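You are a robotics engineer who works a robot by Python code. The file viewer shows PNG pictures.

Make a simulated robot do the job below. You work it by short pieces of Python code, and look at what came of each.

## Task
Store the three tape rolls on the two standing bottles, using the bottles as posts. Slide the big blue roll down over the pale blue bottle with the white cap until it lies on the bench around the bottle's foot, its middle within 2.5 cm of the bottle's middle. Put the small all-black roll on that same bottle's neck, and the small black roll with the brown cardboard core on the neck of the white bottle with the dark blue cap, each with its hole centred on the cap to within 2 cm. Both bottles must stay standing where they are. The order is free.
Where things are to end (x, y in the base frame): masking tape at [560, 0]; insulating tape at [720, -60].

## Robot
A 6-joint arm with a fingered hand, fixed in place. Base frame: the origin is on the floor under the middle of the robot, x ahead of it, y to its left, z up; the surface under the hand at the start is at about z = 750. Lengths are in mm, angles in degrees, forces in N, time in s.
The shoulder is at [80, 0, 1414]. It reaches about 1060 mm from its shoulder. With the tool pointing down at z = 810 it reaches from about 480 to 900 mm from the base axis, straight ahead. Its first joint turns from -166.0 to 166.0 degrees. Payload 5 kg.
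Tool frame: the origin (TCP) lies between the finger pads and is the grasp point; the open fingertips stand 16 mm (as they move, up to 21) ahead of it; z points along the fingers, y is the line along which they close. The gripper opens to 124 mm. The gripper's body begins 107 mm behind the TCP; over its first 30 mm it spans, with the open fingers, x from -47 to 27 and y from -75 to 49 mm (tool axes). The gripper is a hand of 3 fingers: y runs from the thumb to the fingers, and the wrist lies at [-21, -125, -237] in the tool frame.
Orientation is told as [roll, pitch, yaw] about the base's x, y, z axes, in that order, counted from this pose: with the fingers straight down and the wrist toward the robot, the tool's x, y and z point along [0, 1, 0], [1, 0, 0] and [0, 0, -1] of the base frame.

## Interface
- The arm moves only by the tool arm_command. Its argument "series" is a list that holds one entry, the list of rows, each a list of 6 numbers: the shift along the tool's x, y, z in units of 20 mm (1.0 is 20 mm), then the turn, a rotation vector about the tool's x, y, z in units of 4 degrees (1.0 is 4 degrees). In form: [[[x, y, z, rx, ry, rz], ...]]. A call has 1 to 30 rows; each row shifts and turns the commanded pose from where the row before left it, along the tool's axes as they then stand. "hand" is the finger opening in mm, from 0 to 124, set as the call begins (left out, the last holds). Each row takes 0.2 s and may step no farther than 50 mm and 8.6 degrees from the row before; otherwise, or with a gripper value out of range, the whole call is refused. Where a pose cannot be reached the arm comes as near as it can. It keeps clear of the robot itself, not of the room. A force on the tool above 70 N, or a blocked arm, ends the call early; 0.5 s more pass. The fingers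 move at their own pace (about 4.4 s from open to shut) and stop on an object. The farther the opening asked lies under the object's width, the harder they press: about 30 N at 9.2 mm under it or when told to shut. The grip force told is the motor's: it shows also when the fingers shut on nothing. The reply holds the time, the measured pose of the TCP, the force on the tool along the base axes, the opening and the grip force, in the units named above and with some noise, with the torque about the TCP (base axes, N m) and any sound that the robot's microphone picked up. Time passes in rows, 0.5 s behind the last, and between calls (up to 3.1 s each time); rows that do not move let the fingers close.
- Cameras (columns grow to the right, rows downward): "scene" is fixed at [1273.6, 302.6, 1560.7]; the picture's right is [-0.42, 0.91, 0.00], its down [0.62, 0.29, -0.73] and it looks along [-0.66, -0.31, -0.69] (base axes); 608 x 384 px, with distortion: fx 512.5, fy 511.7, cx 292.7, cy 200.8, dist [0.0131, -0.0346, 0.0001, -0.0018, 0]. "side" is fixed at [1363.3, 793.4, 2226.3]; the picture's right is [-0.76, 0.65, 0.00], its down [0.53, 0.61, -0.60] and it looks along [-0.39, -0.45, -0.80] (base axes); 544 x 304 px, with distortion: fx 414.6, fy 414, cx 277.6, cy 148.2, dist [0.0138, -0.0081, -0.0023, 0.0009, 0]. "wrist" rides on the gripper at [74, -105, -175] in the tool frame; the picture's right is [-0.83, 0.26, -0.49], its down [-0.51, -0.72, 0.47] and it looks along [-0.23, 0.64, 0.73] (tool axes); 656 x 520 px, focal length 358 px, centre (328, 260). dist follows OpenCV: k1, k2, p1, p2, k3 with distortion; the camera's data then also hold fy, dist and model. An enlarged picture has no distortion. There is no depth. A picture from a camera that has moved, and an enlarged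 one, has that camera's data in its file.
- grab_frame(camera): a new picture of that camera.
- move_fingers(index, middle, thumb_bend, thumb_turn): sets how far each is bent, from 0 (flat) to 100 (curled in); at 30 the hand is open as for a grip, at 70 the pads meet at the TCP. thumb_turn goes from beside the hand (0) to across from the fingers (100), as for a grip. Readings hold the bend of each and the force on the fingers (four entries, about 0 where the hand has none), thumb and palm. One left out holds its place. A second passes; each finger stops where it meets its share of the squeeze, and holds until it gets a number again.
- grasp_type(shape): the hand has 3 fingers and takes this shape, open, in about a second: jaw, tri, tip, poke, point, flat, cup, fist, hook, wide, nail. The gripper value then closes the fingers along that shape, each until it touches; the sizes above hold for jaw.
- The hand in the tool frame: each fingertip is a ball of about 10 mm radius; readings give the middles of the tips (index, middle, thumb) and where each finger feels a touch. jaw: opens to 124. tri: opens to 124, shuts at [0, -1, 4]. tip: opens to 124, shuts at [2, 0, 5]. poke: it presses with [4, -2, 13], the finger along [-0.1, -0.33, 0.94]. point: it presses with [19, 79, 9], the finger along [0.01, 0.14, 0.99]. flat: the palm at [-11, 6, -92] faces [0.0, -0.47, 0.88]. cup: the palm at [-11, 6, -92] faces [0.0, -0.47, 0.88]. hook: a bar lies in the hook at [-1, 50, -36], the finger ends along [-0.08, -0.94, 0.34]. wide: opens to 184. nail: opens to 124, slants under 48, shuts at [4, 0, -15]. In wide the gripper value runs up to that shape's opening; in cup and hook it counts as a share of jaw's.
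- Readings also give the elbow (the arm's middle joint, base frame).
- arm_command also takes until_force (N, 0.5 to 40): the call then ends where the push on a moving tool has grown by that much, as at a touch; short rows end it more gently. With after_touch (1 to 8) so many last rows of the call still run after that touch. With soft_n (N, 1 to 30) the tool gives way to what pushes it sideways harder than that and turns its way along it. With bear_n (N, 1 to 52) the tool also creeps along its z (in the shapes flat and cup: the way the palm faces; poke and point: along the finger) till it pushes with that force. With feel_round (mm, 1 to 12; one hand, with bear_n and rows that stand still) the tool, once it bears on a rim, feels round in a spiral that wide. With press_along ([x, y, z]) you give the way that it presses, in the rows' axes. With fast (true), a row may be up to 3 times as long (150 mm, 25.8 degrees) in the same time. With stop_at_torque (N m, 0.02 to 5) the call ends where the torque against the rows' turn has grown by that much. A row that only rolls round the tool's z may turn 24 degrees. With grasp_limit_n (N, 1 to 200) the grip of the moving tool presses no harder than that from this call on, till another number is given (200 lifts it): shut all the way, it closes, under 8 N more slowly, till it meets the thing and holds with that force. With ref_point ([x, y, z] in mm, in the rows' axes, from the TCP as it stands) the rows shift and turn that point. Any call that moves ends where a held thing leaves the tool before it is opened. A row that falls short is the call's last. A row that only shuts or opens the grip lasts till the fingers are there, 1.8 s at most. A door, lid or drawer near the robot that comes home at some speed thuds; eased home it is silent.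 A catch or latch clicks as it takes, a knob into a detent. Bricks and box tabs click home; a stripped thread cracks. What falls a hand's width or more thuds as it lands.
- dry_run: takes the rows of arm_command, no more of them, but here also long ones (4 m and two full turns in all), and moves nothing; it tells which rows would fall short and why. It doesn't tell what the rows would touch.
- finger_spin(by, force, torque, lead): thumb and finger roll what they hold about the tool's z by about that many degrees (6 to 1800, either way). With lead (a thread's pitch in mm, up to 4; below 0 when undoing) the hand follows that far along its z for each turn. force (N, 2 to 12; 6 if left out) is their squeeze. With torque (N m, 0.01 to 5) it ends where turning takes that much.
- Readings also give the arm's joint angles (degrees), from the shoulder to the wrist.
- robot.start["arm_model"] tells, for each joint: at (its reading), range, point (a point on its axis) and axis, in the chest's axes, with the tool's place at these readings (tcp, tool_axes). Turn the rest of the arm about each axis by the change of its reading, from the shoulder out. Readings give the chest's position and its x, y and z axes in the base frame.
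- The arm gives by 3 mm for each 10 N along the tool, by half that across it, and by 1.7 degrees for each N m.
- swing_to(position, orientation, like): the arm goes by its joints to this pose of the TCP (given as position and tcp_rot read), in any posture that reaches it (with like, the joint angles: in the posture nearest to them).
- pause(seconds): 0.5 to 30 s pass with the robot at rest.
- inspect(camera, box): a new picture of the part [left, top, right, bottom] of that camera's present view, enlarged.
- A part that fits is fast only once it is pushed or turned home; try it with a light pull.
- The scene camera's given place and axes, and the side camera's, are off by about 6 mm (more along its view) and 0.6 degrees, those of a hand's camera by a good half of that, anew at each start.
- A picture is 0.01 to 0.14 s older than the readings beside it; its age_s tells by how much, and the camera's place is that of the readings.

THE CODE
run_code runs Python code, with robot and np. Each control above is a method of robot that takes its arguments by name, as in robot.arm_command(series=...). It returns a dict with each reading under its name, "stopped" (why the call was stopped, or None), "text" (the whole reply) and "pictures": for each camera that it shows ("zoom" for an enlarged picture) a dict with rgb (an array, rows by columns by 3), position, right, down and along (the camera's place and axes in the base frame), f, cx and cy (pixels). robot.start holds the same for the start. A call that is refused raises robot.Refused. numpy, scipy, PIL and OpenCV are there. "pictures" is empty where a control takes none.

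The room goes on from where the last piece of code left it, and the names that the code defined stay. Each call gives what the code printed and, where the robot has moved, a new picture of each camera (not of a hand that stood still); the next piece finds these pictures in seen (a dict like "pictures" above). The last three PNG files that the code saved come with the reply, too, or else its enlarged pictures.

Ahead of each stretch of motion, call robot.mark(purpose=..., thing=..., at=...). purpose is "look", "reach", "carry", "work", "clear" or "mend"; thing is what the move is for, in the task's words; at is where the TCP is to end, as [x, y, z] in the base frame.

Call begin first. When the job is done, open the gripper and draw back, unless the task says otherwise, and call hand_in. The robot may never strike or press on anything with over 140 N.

Request:
begin()

```text
The code runs in /workdir/runs/start0.
clock: 0.0
position: [743.8, 12.9, 1103.4]
tcp_rot: [-0.1, 0.1, 0.1]
ft_force: [-0.2, 0.2, 0.8]
ft_torque: [0.0, 0.01, 0.0]
opening: 123.6
grip_force: 0.1
shape: jaw
bend: [30.0, 30.0, 30.0, 97.0]
finger forces: [0.1, 0.0, 0.1, 0.0, 0.0, 0.0]
fingertips: [[9.7, 70.8, 4.3], [-16.5, 71.8, 5.3], [-0.4, -72.1, 2.0]]
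joint angles: [0.8, 34.0, 0.0, 104.3, 0.5, -101.2, -0.6]
elbow: [347.3, -4.4, 1092.7]
chest position: [-0.3, 0.3, 1412.8]
chest axes: [[1.0, 0.0002, 0.0], [-0.0002, 1.0, 0.0], [0.0, 0.0, 1.0]]
at 0 s; pictures: scene, wrist, side
```

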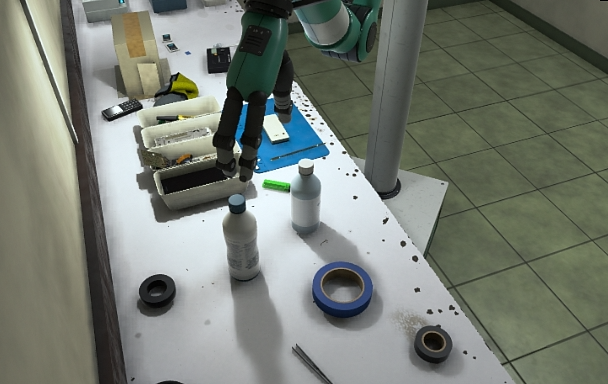

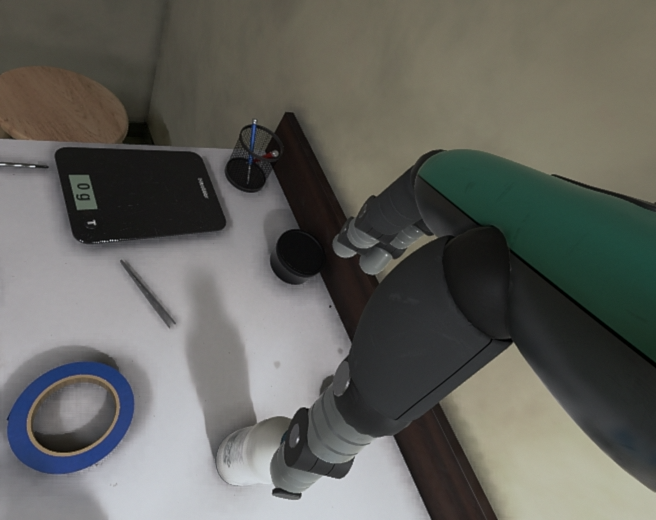

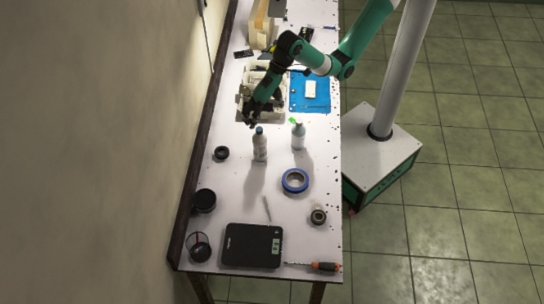

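```python
import numpy as np, cv2
from PIL import Image
print({k:(v if k!='pictures' else None) for k,v in robot.start.items()})
for k,p in robot.start['pictures'].items():
    print(k,{a:b for a,b in p.items() if a!='rgb'})
Z={}
def zoom(name,cam,box):
    r=robot.inspect(camera=cam,box=box)
    p=r['pictures']['zoom']; Z[name]=p
    Image.fromarray(p['rgb']).save(name+'.png')
    print(name,p['rgb'].shape,{a:b for a,b in p.items() if a!='rgb'})
    return p
zoom('sc_bot','scene',[200,145,350,295])
zoom('sc_blue','scene',[300,250,390,330])
zoom('sc_brown','scene',[400,315,470,375])
```

```text
{'stopped': None, 'text': 'clock: 0.0\nposition: [743.8, 12.9, 1103.4]\ntcp_rot: [-0.1, 0.1, 0.1]\nft_force: [-0.2, 0.2, 0.8]\nft_torque: [0.0, 0.01, 0.0]\nopening: 123.6\ngrip_force: 0.1\nshape: jaw\nbend: [30.0, 30.0, 30.0, 97.0]\nfinger forces: [0.1, 0.0, 0.1, 0.0, 0.0, 0.0]\nfingertips: [[9.7, 70.8, 4.3], [-16.5, 71.8, 5.3], [-0.4, -72.1, 2.0]]\njoint angles: [0.8, 34.0, 0.0, 104.3, 0.5, -101.2, -0.6]\nelbow: [347.3, -4.4, 1092.7]\nchest position: [-0.3, 0.3, 1412.8]\nchest axes: [[1.0, 0.0002, 0.0], [-0.0002, 1.0, 0.0], [0.0, 0.0, 1.0]]', 'clock': 0.0, 'position': [743.8, 12.9, 1103.4], 'tcp_rot': [-0.1, 0.1, 0.1], 'ft_force': [-0.2, 0.2, 0.8], 'ft_torque': [0.0, 0.01, 0.0], 'opening': 123.6, 'grip_force': 0.1, 'shape': 'jaw', 'bend': [30.0, 30.0, 30.0, 97.0], 'finger forces': [0.1, 0.0, 0.1, 0.0, 0.0, 0.0], 'fingertips': [[9.7, 70.8, 4.3], [-16.5, 71.8, 5.3], [-0.4, -72.1, 2.0]], 'joint angles': [0.8, 34.0, 0.0, 104.3, 0.5, -101.2, -0.6], 'elbow': [347.3, -4.4, 1092.7], 'chest position': [-0.3, 0.3, 1412.8], 'chest axes': [[1.0, 0.0002, 0.0], [-0.0002, 1.0, 0.0], [0.0, 0.0, 1.0]], 'pictures': None, 'arm_model': {'at': [0.8, 33.95, 0.0, 104.27, 0.49, -101.22, -0.57], 'range':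 [[-164.0, 164.0], [-66.0, 124.0], [0.0, 0.0], [2.0, 147.0], [-164.0, 164.0], [-115.0, 55.0], [-172.0, 172.0]], 'point': [[80.0, 0.0, 106.9], [80.0, 0.0, 0.2], [149.5, -1.0, -103.1], [344.6, -3.7, -321.9], [452.6, -5.2, -260.5], [619.3, -7.5, -73.9], [661.4, -7.5, -129.8]], 'axis': [[0.0, 0.0, -1.0], [-0.0139, -0.9999, 0.0], [0.0, 0.0, 0.0], [-0.0139, -0.9999, 0.0], [0.6662, -0.0093, 0.7457], [-0.0075, -1.0, -0.0057], [0.6018, 0.0, -0.7986]], 'slides': [False, False, False, False, False, False, False], 'tcp': [744.1, 13.8, -311.4], 'tool_axes': [[-0.0004, 1.0, -0.0003], [1.0, 0.0004, 0.0], [0.0, -0.0003, -1.0]]}}
scene {'position': array([1273.6,  302.6, 1560.7]), 'right': array([-0.4199,  0.9076,  0.    ]), 'down': array([ 0.623 ,  0.2882, -0.7272]), 'along': array([-0.66  , -0.3053, -0.6865]), 'f': 512.5, 'cx': 292.7, 'cy': 200.8, 'fy': 511.7, 'dist': array([ 0.0131, -0.0346,  0.0001, -0.0018,  0.    ]), 'model': 'radial', 'age_s': 0.058}
wrist {'position': array([ 638.7,   88.4, 1275.6]), 'right': array([ 0.2624, -0.8295,  0.4929]), 'down': array([-0.7209, -0.5082, -0.4714]), 'along': array([ 0.6415, -0.2316, -0.7313]), 'f': 358.5, 'cx': 328.0, 'cy': 260.0, 'age_s': 0.036}
side {'position': array([1363.3,  793.4, 2226.3]), 'right': array([-0.7557,  0.6549,  0.    ]), 'down': array([ 0.5254,  0.6062, -0.597 ]), 'along': array([-0.391 , -0.4512, -0.8022]), 'f': 414.6, 'cx': 277.6, 'cy': 148.2, 'fy': 414.0, 'dist': array([ 0.0138, -0.0081, -0.0023,  0.0009,  0.    ]), 'model': 'radial', 'age_s': 0.099}
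sc_bot (384, 608, 3) {'position': array([1273.6,  302.6, 1560.7]), 'right': array([-0.4199,  0.9076,  0.    ]), 'down': array([ 0.623 ,  0.2882, -0.7272]), 'along': array([-0.66  , -0.3053, -0.6865]), 'f': 1310.0, 'cx': 348.9, 'cy': 142.9, 'age_s': 0.058}
sc_blue (384, 608, 3) {'position': array([1273.6,  302.6, 1560.7]), 'right': array([-0.4199,  0.9076,  0.    ]), 'down': array([ 0.623 ,  0.2882, -0.7272]), 'along': array([-0.66  , -0.3053, -0.6865]), 'f': 2457.5, 'cx': 52.9, 'cy': -236.3, 'age_s': 0.058}
sc_brown (384, 608, 3) {'position': array([1273.6,  302.6, 1560.7]), 'right': array([-0.4199,  0.9076,  0.    ]), 'down': array([ 0.623 ,  0.2882, -0.7272]), 'along': array([-0.66  , -0.3053, -0.6865]), 'f': 3273.2, 'cx': -605.8, 'cy': -730.4, 'age_s': 0.058}
at 0 s; pictures: sc_bot.png, sc_blue.png, sc_brown.png
```

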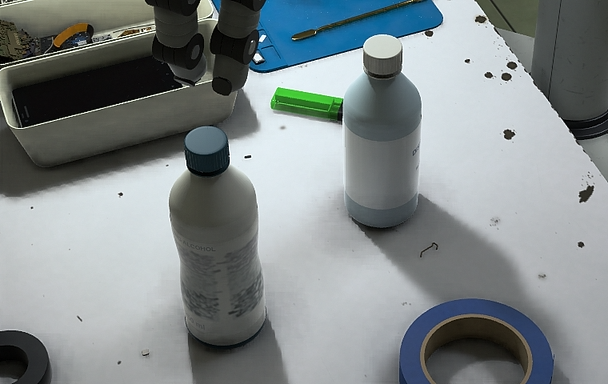

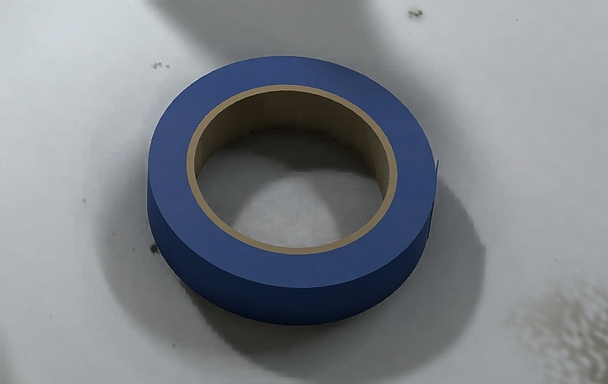

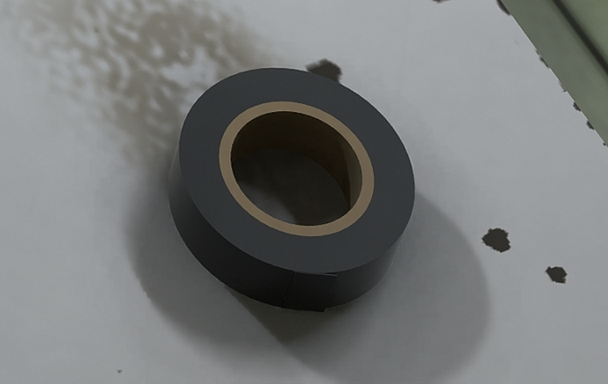

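```python
zoom('sc_black','scene',[125,262,190,322])
zoom('sc_white','scene',[205,188,275,288])
zoom('sc_pale','scene',[275,153,335,241])
```

```text
sc_black (384, 608, 3) {'position': array([1273.6,  302.6, 1560.7]), 'right': array([-0.4199,  0.9076,  0.    ]), 'down': array([ 0.623 ,  0.2882, -0.7272]), 'along': array([-0.66  , -0.3053, -0.6865]), 'f': 3277.8, 'cx': 1166.1, 'cy': -391.1, 'age_s': 0.058}
sc_white (384, 608, 3) {'position': array([1273.6,  302.6, 1560.7]), 'right': array([-0.4199,  0.9076,  0.    ]), 'down': array([ 0.623 ,  0.2882, -0.7272]), 'along': array([-0.66  , -0.3053, -0.6865]), 'f': 1965.6, 'cx': 505.7, 'cy': 49.0, 'age_s': 0.058}
sc_pale (384, 608, 3) {'position': array([1273.6,  302.6, 1560.7]), 'right': array([-0.4199,  0.9076,  0.    ]), 'down': array([ 0.623 ,  0.2882, -0.7272]), 'along': array([-0.66  , -0.3053, -0.6865]), 'f': 2232.2, 'cx': 250.1, 'cy': 208.6, 'age_s': 0.058}
at 0 s; pictures: sc_black.png, sc_white.png, sc_pale.png
```

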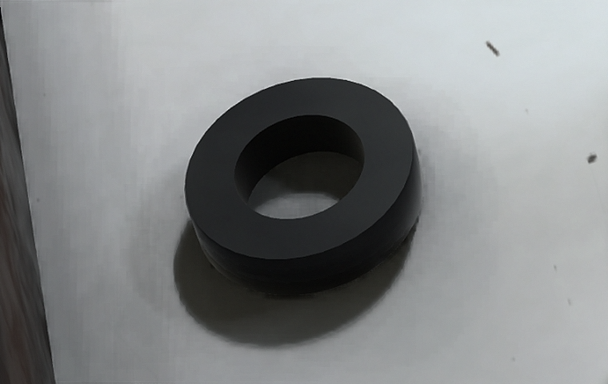

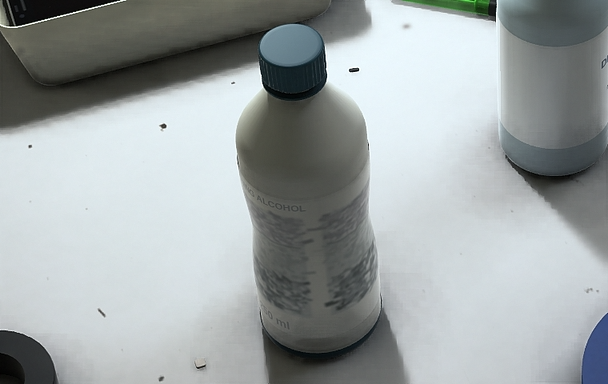

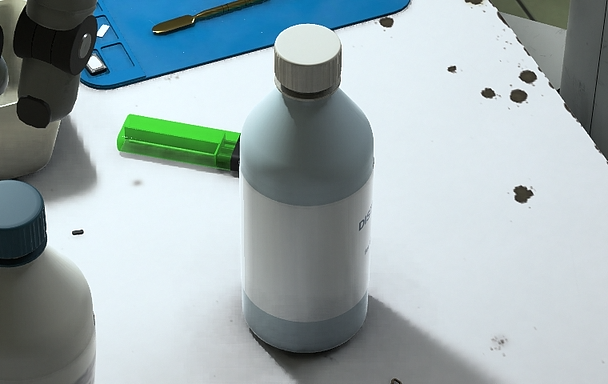

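```python
zoom('sd_bot','side',[235,115,325,166])
zoom('sd_rolls','side',[260,163,350,230])
zoom('sd_black','side',[180,128,270,178])
```

```text
sd_bot (307, 544, 3) {'position': array([1363.3,  793.4, 2226.3]), 'right': array([-0.7557,  0.6549,  0.    ]), 'down': array([ 0.5254,  0.6062, -0.597 ]), 'along': array([-0.391 , -0.4512, -0.8022]), 'f': 2497.1, 'cx': 257.3, 'cy': 199.7, 'age_s': 0.099}
sd_rolls (307, 544, 3) {'position': array([1363.3,  793.4, 2226.3]), 'right': array([-0.7557,  0.6549,  0.    ]), 'down': array([ 0.5254,  0.6062, -0.597 ]), 'along': array([-0.391 , -0.4512, -0.8022]), 'f': 1895.6, 'cx': 146.9, 'cy': -67.8, 'age_s': 0.099}
sd_black (307, 544, 3) {'position': array([1363.3,  793.4, 2226.3]), 'right': array([-0.7557,  0.6549,  0.    ]), 'down': array([ 0.5254,  0.6062, -0.597 ]), 'along': array([-0.391 , -0.4512, -0.8022]), 'f': 2506.2, 'cx': 589.8, 'cy': 124.1, 'age_s': 0.099}
at 0 s; pictures: sd_bot.png, sd_rolls.png, sd_black.png
```

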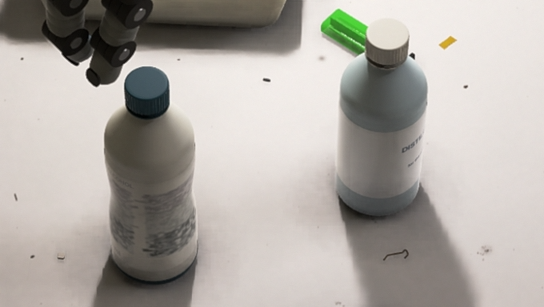

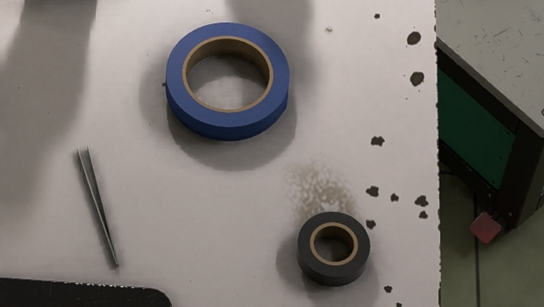

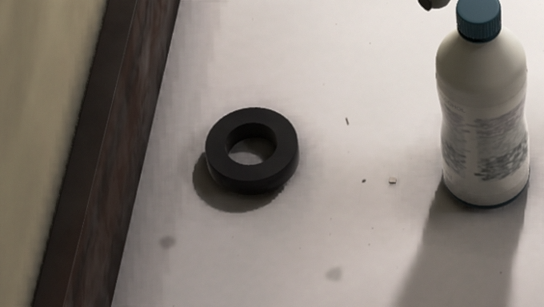

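```python
zoom('wr_blue','wrist',[0,350,160,485])
zoom('wr_white','wrist',[200,360,380,510])
zoom('sc_hand','scene',[170,0,350,200])
```

```text
wr_blue (520, 656, 3) {'position': array([ 638.7,   88.4, 1275.6]), 'right': array([ 0.2624, -0.8295,  0.4929]), 'down': array([-0.7209, -0.5082, -0.4714]), 'along': array([ 0.6415, -0.2316, -0.7313]), 'f': 1380.9, 'cx': 1263.4, 'cy': -346.7, 'age_s': 0.036}
wr_white (520, 656, 3) {'position': array([ 638.7,   88.4, 1275.6]), 'right': array([ 0.2624, -0.8295,  0.4929]), 'down': array([-0.7209, -0.5082, -0.4714]), 'along': array([ 0.6415, -0.2316, -0.7313]), 'f': 1242.8, 'cx': 459.7, 'cy': -346.7, 'age_s': 0.036}
sc_hand (384, 608, 3) {'position': array([1273.6,  302.6, 1560.7]), 'right': array([-0.4199,  0.9076,  0.    ]), 'down': array([ 0.623 ,  0.2882, -0.7272]), 'along': array([-0.66  , -0.3053, -0.6865]), 'f': 983.2, 'cx': 366.2, 'cy': 385.5, 'age_s': 0.058}
at 0 s; pictures: wr_blue.png, wr_white.png, sc_hand.png
```

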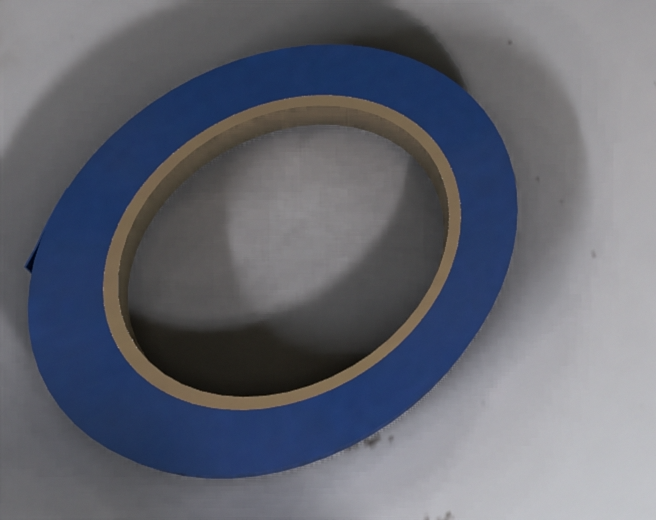

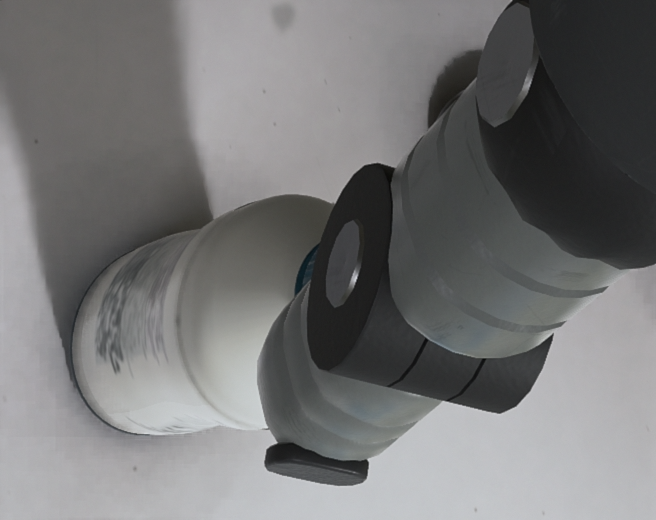

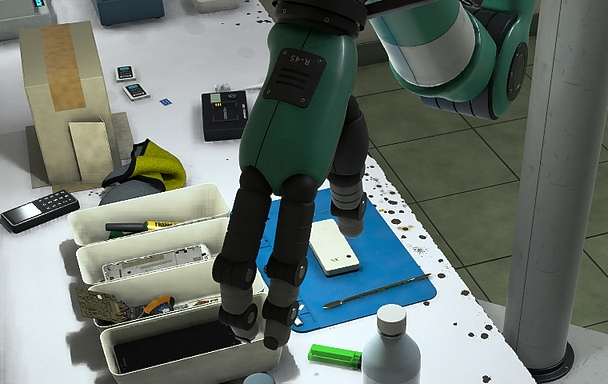

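```python
from scipy.optimize import least_squares
from scipy.spatial.transform import Rotation as Rot
from scipy import ndimage as ndi
def ray(p,u,v):
    d=p['along']+p['right']*(u-p['cx'])/p['f']+p['down']*(v-p['cy'])/p.get('fy',p['f'])
    return np.array(p['position'],float),d/np.linalg.norm(d)
def proj(p,X):
    X=np.atleast_2d(X)-p['position']
    z=X@p['along']
    return np.c_[p['cx']+p['f']*(X@p['right'])/z,p['cy']+p.get('fy',p['f'])*(X@p['down'])/z]
def onz(p,u,v,z):
    o,d=ray(p,u,v); return o+d*(z-o[2])/d[2]
def tri(obs):
    A=np.zeros((3,3));b=np.zeros(3);R=[]
    for n,u,v in obs:
        o,d=ray(Z[n] if isinstance(n,str) else n,u,v);M=np.eye(3)-np.outer(d,d);A+=M;b+=M@o;R.append((o,M))
    X=np.linalg.solve(A,b)
    return X.round(1),[round(float(np.linalg.norm(M@(X-o))),1) for o,M in R]
print('blue',tri([('sc_blue',292,169),('sd_rolls',228,74),('wr_blue',283,252)]))
print('blue',tri([('sc_blue',292,169),('wr_blue',283,252)]))
print('blue',tri([('sc_blue',292,169),('sd_rolls',228,74)]))
print('brown',tri([('sc_brown',296,168),('sd_rolls',334,244)]))
print('black',tri([('sc_black',299,167),('sd_black',251,144)]))
print('whitecap',tri([('sc_white',292,45),('sd_bot',147,83)]))
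print('palecap',tri([('sc_pale',308,45),('sd_bot',387,34)]))
for n,u,v,z in [('sc_blue',292,169,774),('sd_rolls',228,74,774),('wr_blue',283,252,774),('sc_brown',296,168,769),('sd_rolls',334,244,769),('sc_black',299,167,769),('sd_black',251,144,769)]:
    print(n,onz(Z[n],u,v,z).round(1))
```

```text
blue (array([696.3, 141. , 772.7]), [6.6, 7.5, 2.1])
blue (array([694.2, 139.9, 780.2]), [1.4, 1.4])
blue (array([704.9, 144.8, 785.6]), [6.6, 6.6])
brown (array([747.3, 327.4, 778.7]), [7.1, 7.1])
black (array([ 854.5, -164.6,  789.3]), [4.6, 4.6])
whitecap (array([733.6, -48.1, 955.5]), [5.9, 5.9])
palecap (array([572.3,  11.2, 935.7]), [7.1, 7.1])
sc_blue [690.1 137.3 774. ]
sd_rolls [704.7 145.4 774. ]
wr_blue [694.4 141.8 774. ]
sc_brown [733.3 323.9 769. ]
sd_rolls [749.6 329.1 769. ]
sc_black [ 840.9 -182.3  769. ]
sd_black [ 849.2 -172.6  769. ]
at 0 s; pictures: none, as the robot has not moved
```

```python
def zq(cam,box):
    return robot.inspect(camera=cam,box=[int(b) for b in box])['pictures']['zoom']
def tiles(cam,x0,y0,x1,y1,w,h):
    T=[]
    for y in np.linspace(y0,y1-h,int(np.ceil((y1-y0-h)/(h*0.9)))+1):
        for x in np.linspace(x0,x1-w,int(np.ceil((x1-x0-w)/(w*0.9)))+1):
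            T.append(zq(cam,[x,y,x+w,y+h]))
    return T
import time
t=time.time()
T0={'scene':tiles('scene',80,120,520,384,152,96),'side':tiles('side',170,90,350,280,96,54),'wrist':tiles('wrist',0,120,480,520,246,195)}
print({k:len(v) for k,v in T0.items()},time.time()-t)
X0,X1,Y0,Y1,S=400,1100,-350,550,2.0
def ortho(T,z=750,X0=X0,X1=X1,Y0=Y0,Y1=Y1,S=S):
    xs=np.arange(X0,X1,1/S);ys=np.arange(Y0,Y1,1/S)
    G=np.stack(np.meshgrid(xs,ys,indexing='ij'),-1).reshape(-1,2)
    P=np.c_[G,np.full(len(G),z)]
    out=np.zeros((len(xs),len(ys),3),np.uint8);best=np.zeros((len(xs),len(ys)))
    for p in T:
        uv=proj(p,P).reshape(len(xs),len(ys),2).astype(np.float32)
        h,w=p['rgb'].shape[:2]
        m=np.minimum(np.minimum(uv[...,0],w-1-uv[...,0]),np.minimum(uv[...,1],h-1-uv[...,1]))
        im=cv2.remap(p['rgb'],uv[...,0],uv[...,1],cv2.INTER_LINEAR)
        k=m>best;out[k]=im[k];best[k]=m[k]
    return out
O={k:ortho(v) for k,v in T0.items()}
for k in O: Image.fromarray(O[k]).resize((1260,980),Image.LANCZOS).save('o_'+k+'.png')
```

```text
{'scene': 12, 'side': 8, 'wrist': 9} 10.349531173706055
at 0 s; pictures: o_scene.png, o_side.png, o_wrist.png
```

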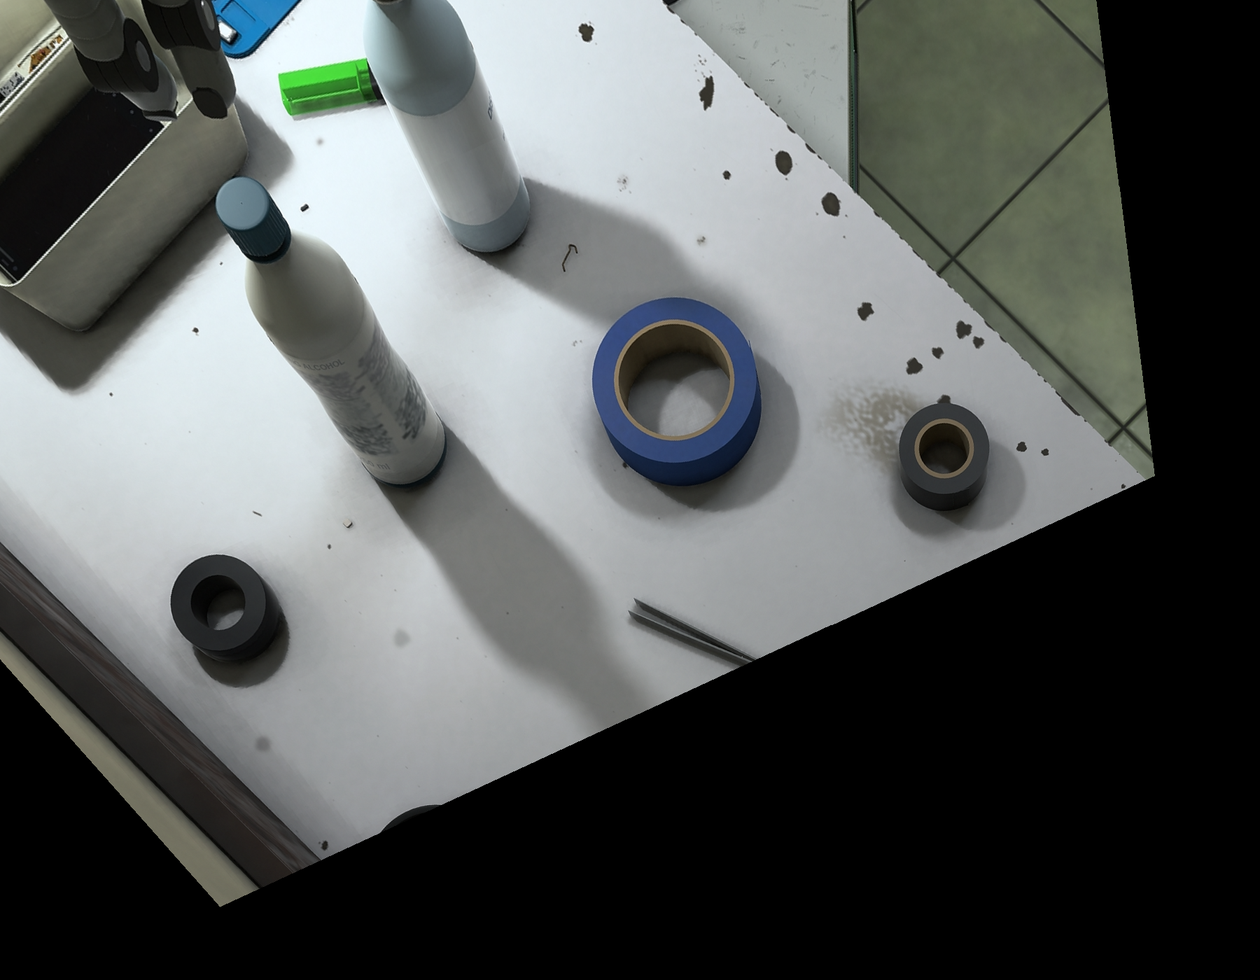

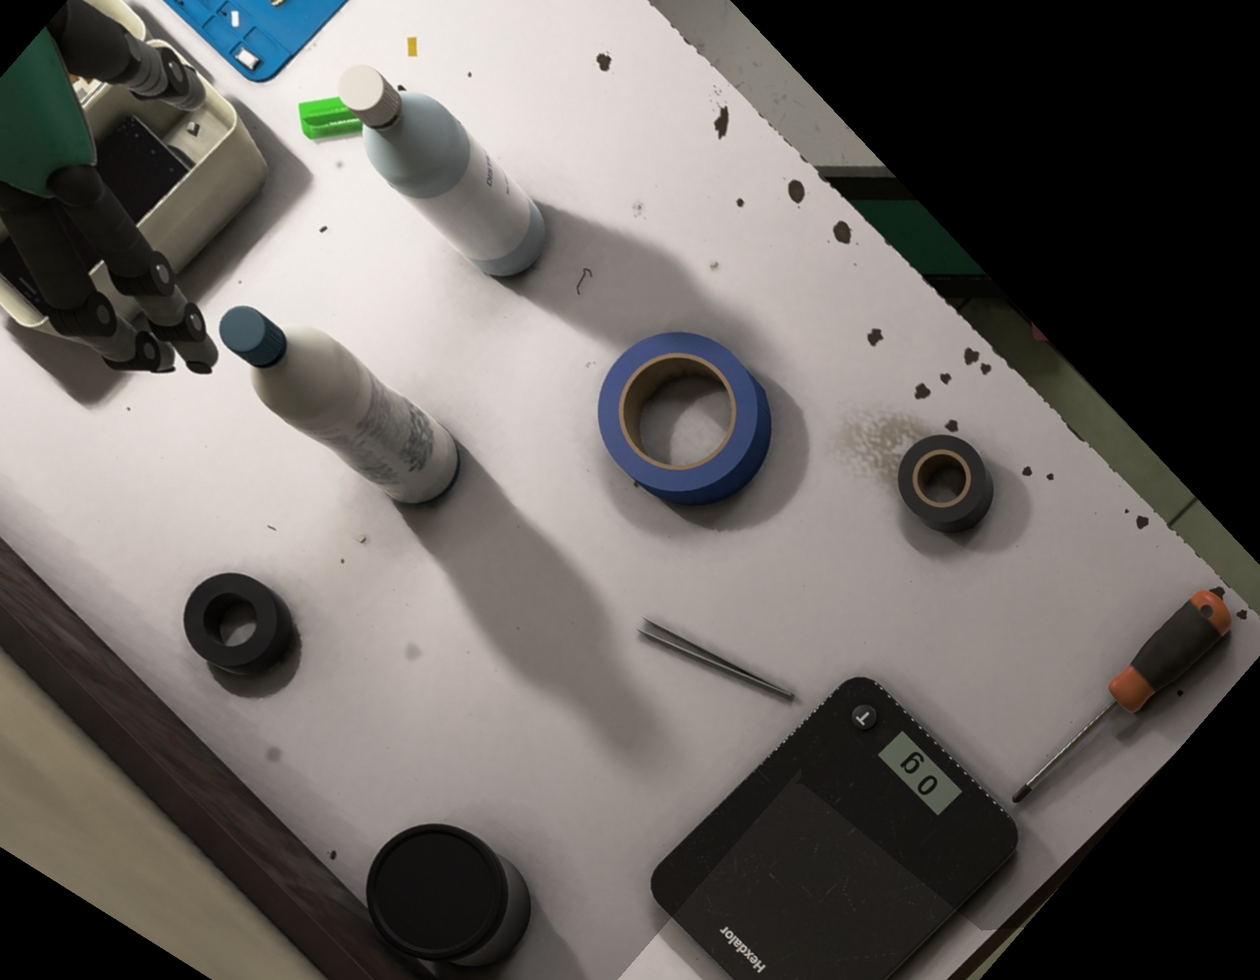

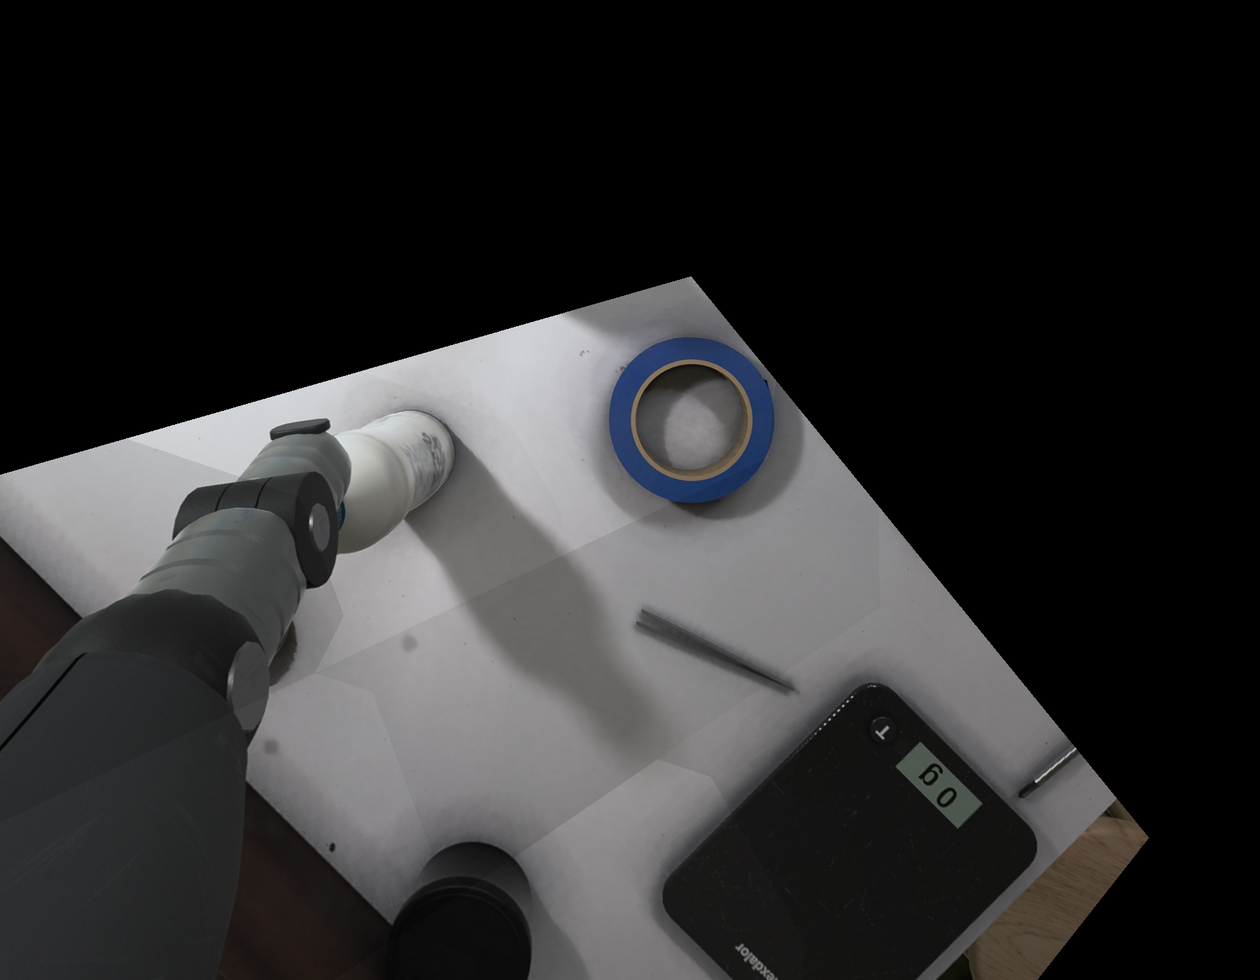

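```python
def nrm(p,X):
    X=np.atleast_2d(X)-p['position'];z=X@p['along'];return np.c_[X@p['right']/z,X@p['down']/z]
def cam_R(p):
    R=np.c_[p['right'],p['down'],p['along']];U,_,V=np.linalg.svd(R);return U@V
def best_tile(T,X):
    bm=-1e9
    for p in T:
        uv=proj(p,X);h,w=p['rgb'].shape[:2]
        m=min(uv[:,0].min(),w-1-uv[:,0].max(),uv[:,1].min(),h-1-uv[:,1].max())
        if m>bm: bm=m;bp=p
    return bp,bm
def samp(p,X):
    sh=X.shape[:-1];uv=proj(p,X.reshape(-1,3))-0.5
    return np.stack([ndi.map_coordinates(p['rgb'][...,c].astype(float),[uv[:,1],uv[:,0]],order=1,mode='nearest') for c in range(3)],-1).reshape(*sh,3)
def spot(T,xy,rad,z=750):
    c=np.array([xy[0],xy[1],z],float);p,m=best_tile(T,c)
    g=np.arange(-rad,rad+.01,.2);dx,dy=np.meshgrid(g,g,indexing='ij');rr=np.hypot(dx,dy)
    for i in range(4):
        I=samp(p,c+np.stack([dx,dy,0*dx],-1)).mean(-1)
        bg=np.median(I[(rr>rad*.8)&(rr<=rad)]);w=(bg-I)*(rr<=rad);w=np.clip(w-0.35*w.max(),0,0.3*w.max())
        c=c+np.array([(w*dx).sum(),(w*dy).sum(),0])/w.sum()
    return p,c
def o2xy(u,v): return (400+v/1.4,-350+u/1.4)
SP={'a':(9,(586,32),(603,62),None),'b':(6,(727,175),(740,202),None),'c':(12,(784,162),(796,190),None),'d':(12,(831,204),(842,232),None),
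'e':(10,(865,311),(875,337),None),'f':(9,(914,366),(922,391),None),'g':(7,(937,352),(945,378),None),'h':(7,(1021,447),(1027,471),None),'i':(6,(1045,452),(1050,477),None),
'j':(4,(329,546),(342,561),None),'k':(11,(402,637),(413,651),(409,643)),'l':(10,(263,744),(274,754),(271,747)),'m':(6,(324,845),(333,855),(332,847)),
'n':(4,(111,394),(129,409),None),'o':(6,(320,142),(339,164),None),'p':(6,(701,240),(714,265),None),'q':(6,(577,343),(590,364),(584,353)),'r':(3,(507,613),None,(515,619))}
OBS=[] # (point name, cam, shot id, nominal pose, normalised xy, sigma rad)
for n,(rad,*uv) in SP.items():
    for cam,q in zip(['scene','side','wrist'],uv):
        if q is None: continue
        p,c=spot(T0[cam],o2xy(*q),rad)
        OBS.append(('s_'+n,cam,0,p,nrm(p,c)[0],0.3/np.linalg.norm(c-p['position'])))
def circ(p,c,r,win=2.5,ang=(0,360),nrmv=(0,0,1),fixr=False,it=3,ret=False):
    c=np.array(c,float);n=np.array(nrmv,float);n/=np.linalg.norm(n)
    e1=np.cross([0,1,0],n);e1/=np.linalg.norm(e1);e2=np.cross(n,e1)
    a=np.radians(np.arange(ang[0],ang[1],2.));D=np.outer(np.cos(a),e1)+np.outer(np.sin(a),e2)
    for i in range(it):
        s=np.arange(-win,win+.001,.05)
        I=samp(p,c+D[:,None]*(r+s)[None,:,None])
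        g=np.linalg.norm(ndi.gaussian_filter1d(I,5,axis=1,order=1),axis=-1)
        k=g.argmax(1);P=np.c_[np.cos(a),np.sin(a)]*(r+s[k])[:,None]
        f=lambda q:np.hypot(P[:,0]-q[0],P[:,1]-q[1])-(r if fixr else q[2])
        q=least_squares(f,[0,0,r],loss='soft_l1',f_scale=.2).x
        q=least_squares(f,q,loss='cauchy',f_scale=.15).x
        res=f(q);E=c+np.outer(P[:,0],e1)+np.outer(P[:,1],e2)
        c=c+q[0]*e1+q[1]*e2;r=q[2];win=max(win*.6,.8)
    if ret: return c,r,E[abs(res)<.3]
    return c.round(2),round(r,2),round((abs(res)<.3).mean(),2)
for name,cam,n,u,v,z,rs in [('blue','scene','sc_blue',292,169,775,[41.3,38.3,56.5]),('blue','side','sd_rolls',228,74,775,[41.3,38.3,56.5]),('blue','wrist','wr_blue',290,245,775,[41.3,38.3,56.5]),
   ('brown','scene','sc_brown',296,168,769,[21,17.7,31.5]),('brown','side','sd_rolls',334,244,769,[21,17.7,31.5]),
   ('black','scene','sc_black',299,167,769,[19.2,33.5]),('black','side','sd_black',251,144,769,[19.2,33.5]),
   ('wcap','scene','sc_white',292,45,940,[13.5]),('wcap','side','sd_bot',147,83,940,[13.5]),('pcap','scene','sc_pale',308,45,920,[13.5]),('pcap','side','sd_bot',387,34,920,[13.5])]:
    p=Z[n];c=onz(p,u,v,z)
    for r in rs:
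        o=circ(p,c,r,win=1.5 if r<50 else 2.5);print(name,cam,o)
        if o[2]>.7:c=o[0]
```

```text
blue scene (array([689.94, 136.96, 775.  ]), np.float64(41.76), np.float64(1.0))
blue scene (array([689.94, 136.97, 775.  ]), np.float64(38.67), np.float64(1.0))
blue scene (array([689.95, 137.07, 775.  ]), np.float64(57.02), np.float64(0.89))
blue side (array([705.1 , 145.51, 775.  ]), np.float64(41.02), np.float64(0.98))
blue side (array([705.17, 145.57, 775.  ]), np.float64(37.86), np.float64(0.99))
blue side (array([705.19, 145.58, 775.  ]), np.float64(55.9), np.float64(0.88))
blue wrist (array([696.85, 140.9 , 775.  ]), np.float64(41.32), np.float64(1.0))
blue wrist (array([696.87, 140.91, 775.  ]), np.float64(38.18), np.float64(1.0))
blue wrist (array([696.78, 140.86, 775.  ]), np.float64(56.31), np.float64(0.79))
brown scene (array([733.19, 323.95, 769.  ]), np.float64(20.77), np.float64(1.0))
brown scene (array([733.2 , 323.96, 769.  ]), np.float64(17.65), np.float64(1.0))
brown scene (array([733.23, 323.97, 769.  ]), np.float64(31.62), np.float64(0.97))
brown side (array([749.52, 329.01, 769.  ]), np.float64(20.46), np.float64(1.0))
brown side (array([749.62, 329.02, 769.  ]), np.float64(17.15), np.float64(1.0))
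brown side (array([749.66, 329.11, 769.  ]), np.float64(30.93), np.float64(0.99))
black scene (array([ 840.58, -182.42,  769.  ]), np.float64(19.09), np.float64(0.94))
black scene (array([ 840.58, -182.4 ,  769.  ]), np.float64(33.32), np.float64(0.87))
black side (array([ 849.02, -172.68,  769.  ]), np.float64(18.84), np.float64(0.94))
black side (array([ 848.92, -172.64,  769.  ]), np.float64(32.88), np.float64(0.89))
wcap scene (array([715.96, -64.56, 940.  ]), np.float64(14.26), np.float64(0.93))
wcap side (array([728.38, -51.61, 940.  ]), np.float64(14.22), np.float64(0.85))
pcap scene (array([548.03,  -4.35, 920.  ]), np.float64(14.77), np.float64(0.87))
pcap side (array([566.19,  10.01, 920.  ]), np.float64(14.36), np.float64(0.92))
at 0 s; pictures: none, as the robot has not moved
```

```python
RAD=[]
def addcirc(name,cam,shot,p,c,r,win=1.5,**k):
    c,r,q=circ(p,c,r,win=win,**k);d=np.linalg.norm(c-p['position'])
    OBS.append((name,cam,shot,p,nrm(p,c)[0],0.15/d));RAD.append((name,cam,shot,p,r/(p['position'][2]-c[2])))
    return c,r,q
for name,cam,n,c,r in [('blue','scene','sc_blue',[689.94,136.96,775],41.76),('blue','side','sd_rolls',[705.1,145.5,775],41),('blue','wrist','wr_blue',[696.85,140.9,775],41.3),
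 ('brown','scene','sc_brown',[733.2,323.95,769],20.77),('brown','side','sd_rolls',[749.5,329,769],20.46),('black','scene','sc_black',[840.58,-182.4,769],33.3),('black','side','sd_black',[849,-172.6,769],32.9),
 ('wcap','scene','sc_white',[715.96,-64.56,940],14.26),('wcap','side','sd_bot',[728.38,-51.61,940],14.2),('pcap','scene','sc_pale',[548,-4.35,920],14.77),('pcap','side','sd_bot',[566.2,10,920],14.36)]:
    addcirc(name,cam,0,Z[n],c,r)
CAL={'scene':np.zeros(6),'side':np.zeros(6),'wrist':np.zeros(6)};PT={}
def corr(p,cam,extra=None,cal=None):
    k=(cal or CAL)[cam]+(0 if extra is None else extra);R=cam_R(p)
    R2=R@Rot.from_rotvec(np.radians(k[3:])).as_matrix()
    q=dict(p);q['position']=p['position']+R@k[:3];q['right'],q['down'],q['along']=R2.T;return q
ZT=[750.];ZT_PRIOR=[750.,4.];EXTRA=[]
def BA(verbose=True):
    names=sorted({o[0] for o in OBS});shots=sorted({o[2] for o in OBS if o[1]=='wrist'});rn=sorted({o[0] for o in RAD})
    x0=[*CAL['scene'],*CAL['side'],*CAL['wrist'],ZT[0]];idx={}
    for n in names:
        if n not in PT:
            o=[o for o in OBS if o[0]==n][0];p=o[3];z={'blue':775,'brown':769,'black':769,'wcap':940,'pcap':920}.get(n,750)
            PT[n]=onz(p,p['cx']+p['f']*o[4][0],p['cy']+p['f']*o[4][1],z)
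        idx[n]=len(x0);x0+=list(PT[n][:2] if n.startswith('s_') else PT[n])
    si={}
    for s in shots: si[s]=len(x0);x0+=[0]*6
    ri={}
    for n in rn: ri[n]=len(x0);x0+=[30.]
    def P(x,n): i=idx[n];return np.r_[x[i:i+2],x[18]] if n.startswith('s_') else x[i:i+3]
    def f(x):
        cal={'scene':x[:6],'side':x[6:12],'wrist':x[12:18]};r=[];cache={}
        def cp(cam,shot,p):
            key=(cam,shot if cam=='wrist' else 0)
            if key not in cache: cache[key]=corr(p,cam,x[si[shot]:si[shot]+6] if cam=='wrist' else None,cal)
            return cache[key]
        for n,cam,shot,p,uv,s in OBS: r+=list((nrm(cp(cam,shot,p),P(x,n))[0]-uv)/s)
        for n,cam,shot,p,k in RAD: r.append((k*(cp(cam,shot,p)['position'][2]-P(x,n)[2])-x[ri[n]])/.15)
        for n,X,s in EXTRA: r+=list((P(x,n)-X)/s)
        for c,sc in [('scene',1),('side',1),('wrist',.55)]: r+=list(cal[c]/(np.array([4,4,8,.4,.4,.4])*sc))
        for s in shots: r+=list(x[si[s]:si[s]+6]/np.array([.5,.5,.5,.1,.1,.1]))
        r.append((x[18]-ZT_PRIOR[0])/ZT_PRIOR[1]);return np.array(r)
    s=least_squares(f,x0,loss='soft_l1',f_scale=2.5);x=s.x;sd=np.sqrt(np.diag(np.linalg.pinv(s.jac.T@s.jac)))
    CAL.update(scene=x[:6],side=x[6:12],wrist=x[12:18]);ZT[0]=x[18]
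    for n in names: PT[n]=P(x,n)
    if verbose:
        print('cost',round(s.cost,1),'n',len(s.fun)-len(x),'table',round(x[18],1),'+-',round(sd[18],1))
        for c in CAL: print(c,CAL[c].round(2))
        for n in names:
            if not n.startswith('s_'): print(n,PT[n].round(1),sd[idx[n]:idx[n]+3].round(1),'r',round(x[ri[n]],2) if n in ri else '')
        print('big',[(o[0],o[1],o[2],s.fun[2*i:2*i+2].round(1)) for i,o in enumerate(OBS) if abs(s.fun[2*i:2*i+2]).max()>2.5])
BA()
AM=robot.start['arm_model'];CH=np.array([0,0,1413.8])
R0=np.array([[0,1,0],[1,0,0],[0,0,-1.]]).T
def fk(q,pts=False):
    R=np.eye(3);t=np.zeros(3);J=[]
    for i in range(7):
        a=np.array(AM['axis'][i]);p=np.array(AM['point'][i]);J.append(R@p+t+CH)
        if not a.any(): continue
        Ri=Rot.from_rotvec(a/np.linalg.norm(a)*np.radians(q[i]-AM['at'][i])).as_matrix()
        t=t+R@(p-Ri@p);R=R@Ri
    o=(R@np.array(AM['tcp'])+t+CH,R@np.array(AM['tool_axes']).T)
    return (*o,np.array(J)) if pts else o
ACT=[0,1,3,4,5,6];RG=np.array(AM['range'])
def ik(pos,R,q0):
    def full(v): q=np.zeros(7);q[ACT]=v;return q
    def f(v):
        p,Rr=fk(full(v));return np.r_[p-pos,200*Rot.from_matrix(Rr@R.T).as_rotvec()]
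    s=least_squares(f,np.clip(np.array(q0)[ACT],RG[ACT,0]+.1,RG[ACT,1]-.1),bounds=(RG[ACT,0],RG[ACT,1]))
    return full(s.x),np.linalg.norm(s.fun)
def rpy2R(a): return Rot.from_euler('xyz',a,degrees=True).as_matrix()@R0
def R2rpy(R): return Rot.from_matrix(R@R0.T).as_euler('xyz',degrees=True)
q0=robot.start['joint angles']
np.set_printoptions(suppress=True,linewidth=170,precision=2)
for roll in (42,-42):
  for yaw in (-90,-60,-30,0,30,60):
    for pos in ([697,141,770],[560,0,770],[560,0,960]):
        q,e=ik(np.array(pos),rpy2R([roll,0,yaw]),q0);J=fk(q,True)[2]
        print(roll,yaw,pos,q.round(0),round(e,1),'elbow',J[3].round(0),'wrist',J[5].round(0),'cam',(pos+rpy2R([roll,0,yaw])@[74,-105,-175]).round(0))
```

```text
cost 6.0 n 57 table 750.7 +- 3.0
scene [ 3.68  3.2   5.27 -0.16 -0.11  0.39]
side [-2.35 -2.11 -2.73  0.19  0.11 -0.46]
wrist [ 0.35  0.21 -0.6   0.04  0.09  0.01]
black [ 843.9 -177.6  769.9] [3.2 3.2 3.2] r 32.98
blue [697.2 140.  775.9] [2.8 2.6 2.9] r 41.26
brown [740.8 324.6 769.8] [2.7 2.7 3. ] r 20.55
pcap [559.6   3.1 922.4] [3.1 2.8 2.7] r 14.47
wcap [723.3 -57.3 942.1] [2.9 2.7 2.7] r 14.15
big []
42 -90 [697, 141, 770] [-31.  17.   0.  64. -55. -76. 147.] 0.0 elbow [ 216.   82. 1029.] wrist [522. 266. 932.] cam [635. 246. 950.]
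42 -90 [560, 0, 770] [-22. -10.   0.  96. -53. -72. 138.] 0.0 elbow [ 48. -13. 999.] wrist [385. 125. 932.] cam [498. 105. 950.]
42 -90 [560, 0, 960] [-22.  -8.   0. 124. -49. -91. 114.] 0.0 elbow [ 63.  -7. 998.] wrist [ 385.  125. 1122.] cam [ 498.  105. 1140.]
42 -60 [697, 141, 770] [-22.   4.   0.  81. -44. -48. 116.] 0.0 elbow [ 146.   27. 1003.] wrist [483. 162. 932.] cam [591. 201. 950.]
42 -60 [560, 0, 770] [ -4. -19.   0. 103. -31. -37.  96.] 0.0 elbow [ -15.   -7. 1008.] wrist [346.  21. 932.] cam [454.  60. 950.]
42 -60 [560, 0, 960] [ -4. -17.   0. 132. -20. -65.  79.] 0.0 elbow [  -4.   -7. 1006.] wrist [ 346.   21. 1122.] cam [ 454.   60. 1140.]
42 -30 [697, 141, 770] [ -7.   3.   0.  82.   7. -32.  48.] 0.0 elbow [ 141.    7. 1002.] wrist [502.  52. 932.] cam [575. 140. 950.]
42 -30 [560, 0, 770] [ 17. -14.   0. 100.  36. -41.   9.] 0.0 elbow [  18.   19. 1002.] wrist [365. -89. 932.] cam [438.  -1. 950.]
42 -30 [560, 0, 960] [ 17. -13.   0. 128.  25. -68.  28.] 0.0 elbow [  31.   15. 1000.] wrist [ 365.  -89. 1122.] cam [ 438.   -1. 1140.]
42 0 [697, 141, 770] [  4.  13.   0.  69.  48. -51. -10.] 0.0 elbow [ 213.   -9. 1019.] wrist [572. -34. 932.] cam [592.  79. 950.]
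42 0 [560, 0, 770] [ 26.  -1.   0.  87.  53. -70. -24.] 0.0 elbow [108. -14. 998.] wrist [ 435. -175.  932.] cam [455. -62. 950.]
42 0 [560, 0, 960] [ 26.   1.   0. 115.  48. -89.  -0.] 0.0 elbow [ 122.  -21. 1000.] wrist [ 435. -175. 1122.] cam [ 455.  -62. 1140.]
42 30 [697, 141, 770] [  7.  35.   0.  35.  57. -69. -44.] 0.0 elbow [ 346.  -33. 1095.] wrist [676. -73. 932.] cam [637.  35. 950.]
42 30 [560, 0, 770] [ 25.  15.   0.  66.  53. -90. -44.] 0.0 elbow [ 214.  -63. 1024.] wrist [ 539. -214.  932.] cam [ 500. -106.  950.]
42 30 [560, 0, 960] [  25.   16.    0.   96.   57. -108.  -20.] 0.0 elbow [ 216.  -63. 1025.] wrist [ 539. -214. 1122.] cam [ 500. -106. 1140.]
42 60 [697, 141, 770] [  4.  50.   0.  12.  51. -75. -67.] 41.6 elbow [ 423.  -25. 1178.] wrist [727. -47. 969.] cam [698.  19. 950.]
42 60 [560, 0, 770] [  19.   35.    0.   35.   45. -100.  -69.] 0.0 elbow [ 335.  -88. 1096.] wrist [ 649. -195.  932.] cam [ 561. -122.  950.]
42 60 [560, 0, 960] [  20.   25.    0.   79.   58. -115.  -39.] 38.6 elbow [ 278.  -73. 1054.] wrist [ 622. -199. 1107.] cam [ 561. -122. 1140.]
-42 -90 [697, 141, 770] [-19.  56.   0.  12. -24. -96.  97.] 82.1 elbow [ 424.  121. 1212.] wrist [ 729.  228. 1032.] cam [869. 246. 851.]
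-42 -90 [560, 0, 770] [ -11.   42.    0.   26.  -32. -112.   86.] 0.0 elbow [ 382.   60. 1133.] wrist [703. 125. 961.] cam [732. 105. 851.]
-42 -90 [560, 0, 960] [ -15.   21.    0.   87.  -56. -115.   51.] 125.5 elbow [ 258.   48. 1040.] wrist [ 608.  141. 1118.] cam [ 732.  105. 1041.]
-42 -60 [697, 141, 770] [-25.  53.   0.  12. -40. -89.  78.] 53.6 elbow [ 402.  151. 1197.] wrist [ 689.  286. 1005.] cam [794. 318. 851.]
-42 -60 [560, 0, 770] [ -18.   25.    0.   56.  -47. -108.   60.] 0.0 elbow [ 282.   67. 1056.] wrist [622. 180. 961.] cam [657. 177. 851.]
-42 -60 [560, 0, 960] [ -20.   19.    0.   92.  -61. -115.   32.] 49.5 elbow [ 243.   58. 1035.] wrist [ 579.  179. 1132.] cam [ 657.  177. 1041.]
-42 -30 [697, 141, 770] [-29.  50.   0.  12. -53. -79.  63.] 11.5 elbow [ 380.  168. 1179.] wrist [647. 317. 970.] cam [692. 343. 851.]
-42 -30 [560, 0, 770] [-23.  11.   0.  77. -53. -92.  38.] 0.0 elbow [ 186.   44. 1013.] wrist [523. 186. 961.] cam [555. 202. 851.]
-42 -30 [560, 0, 960] [ -23.   13.    0.  103.  -58. -109.   14.] 0.0 elbow [ 204.   52. 1020.] wrist [ 523.  186. 1151.] cam [ 555.  202. 1041.]
-42 0 [697, 141, 770] [-30.  25.   0.  57. -54. -70.  30.] 0.0 elbow [ 262.  105. 1054.] wrist [572. 284. 961.] cam [592. 313. 851.]
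-42 0 [560, 0, 770] [-22.  -3.   0.  94. -50. -69.  17.] 0.0 elbow [ 94.   5. 997.] wrist [435. 143. 961.] cam [455. 172. 851.]
-42 0 [560, 0, 960] [-22.   1.   0. 120. -46. -89.  -6.] 0.0 elbow [ 122.   17. 1000.] wrist [ 435.  143. 1151.] cam [ 455.  172. 1041.]
-42 30 [697, 141, 770] [-25.  11.   0.  77. -40. -48.  -3.] 0.0 elbow [ 185.   49. 1013.] wrist [517. 202. 961.] cam [520. 238. 851.]
-42 30 [560, 0, 770] [-12. -14.   0. 104. -28. -42. -20.] 0.0 elbow [  20.  -12. 1002.] wrist [380.  61. 961.] cam [383.  97. 851.]
-42 30 [560, 0, 960] [-12. -10.   0. 130. -20. -70. -35.] 0.0 elbow [ 50.  -6. 998.] wrist [ 380.   61. 1151.] cam [ 383.   97. 1041.]
-42 60 [697, 141, 770] [-14.   5.   0.  84.   7. -36. -64.] 0.0 elbow [ 153.   18. 1004.] wrist [511. 104. 961.] cam [495. 136. 851.]
-42 60 [560, 0, 770] [  7. -15.   0. 105.  31. -43. -95.] 0.0 elbow [   9.    9. 1003.] wrist [374. -37. 961.] cam [358.  -5. 851.]
-42 60 [560, 0, 960] [  7. -11.   0. 132.  22. -71. -79.] 0.0 elbow [ 39.   5. 999.] wrist [ 374.  -37. 1151.] cam [ 358.   -5. 1041.]
at 0 s; pictures: none, as the robot has not moved
```

```python
def overlay(p,circles,sc=2,pts=(),gam=1.0):
    im=cv2.resize((255*(p['rgb']/255.)**gam).astype(np.uint8),None,fx=sc,fy=sc,interpolation=cv2.INTER_CUBIC)
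    a=np.radians(np.arange(0,360,5))
    for c,r in circles:
        uv=proj(p,np.array(c)+np.c_[r*np.cos(a),r*np.sin(a),0*a])*sc-.5
        for u,v in uv: cv2.circle(im,(int(round(u)),int(round(v))),1,(255,40,40),-1)
    for X,r in pts:
        u,v=proj(p,X)[0]*sc-.5;cv2.circle(im,(int(u),int(v)),int(r*sc*p['f']/((X-p['position'])@p['along'])),(0,255,0),1)
    return im
zt=ZT[0]
def at(n,z): return np.r_[PT[n][:2],z]
pz=PT['pcap'][2];wz=PT['wcap'][2]
a=overlay(corr(Z['sc_pale'],'scene'),[(at('pcap',pz),14.5),(at('pcap',pz-18),15),(at('pcap',pz-27),17),(at('pcap',pz-52),30),(at('pcap',zt+3),30)])[:,400:850]
b=overlay(corr(Z['sc_white'],'scene'),[(at('wcap',wz),14.2),(at('wcap',wz-18),15),(at('wcap',wz-27),17),(at('wcap',wz-58),30),(at('wcap',zt+3),30)])[:,400:850]
Image.fromarray(np.hstack([a,b])).save('a.png')
L=[]
for n,r in [('blue',56.3),('brown',31.3),('black',33)]:
    L.append(overlay(corr(Z['sc_'+n],'scene'),[(PT[n],r),(at(n,zt),r)],gam=.6)[80:700,270:910])
Image.fromarray(np.hstack(L)).save('b.png')
```

```text
at 0 s; pictures: a.png, b.png
```

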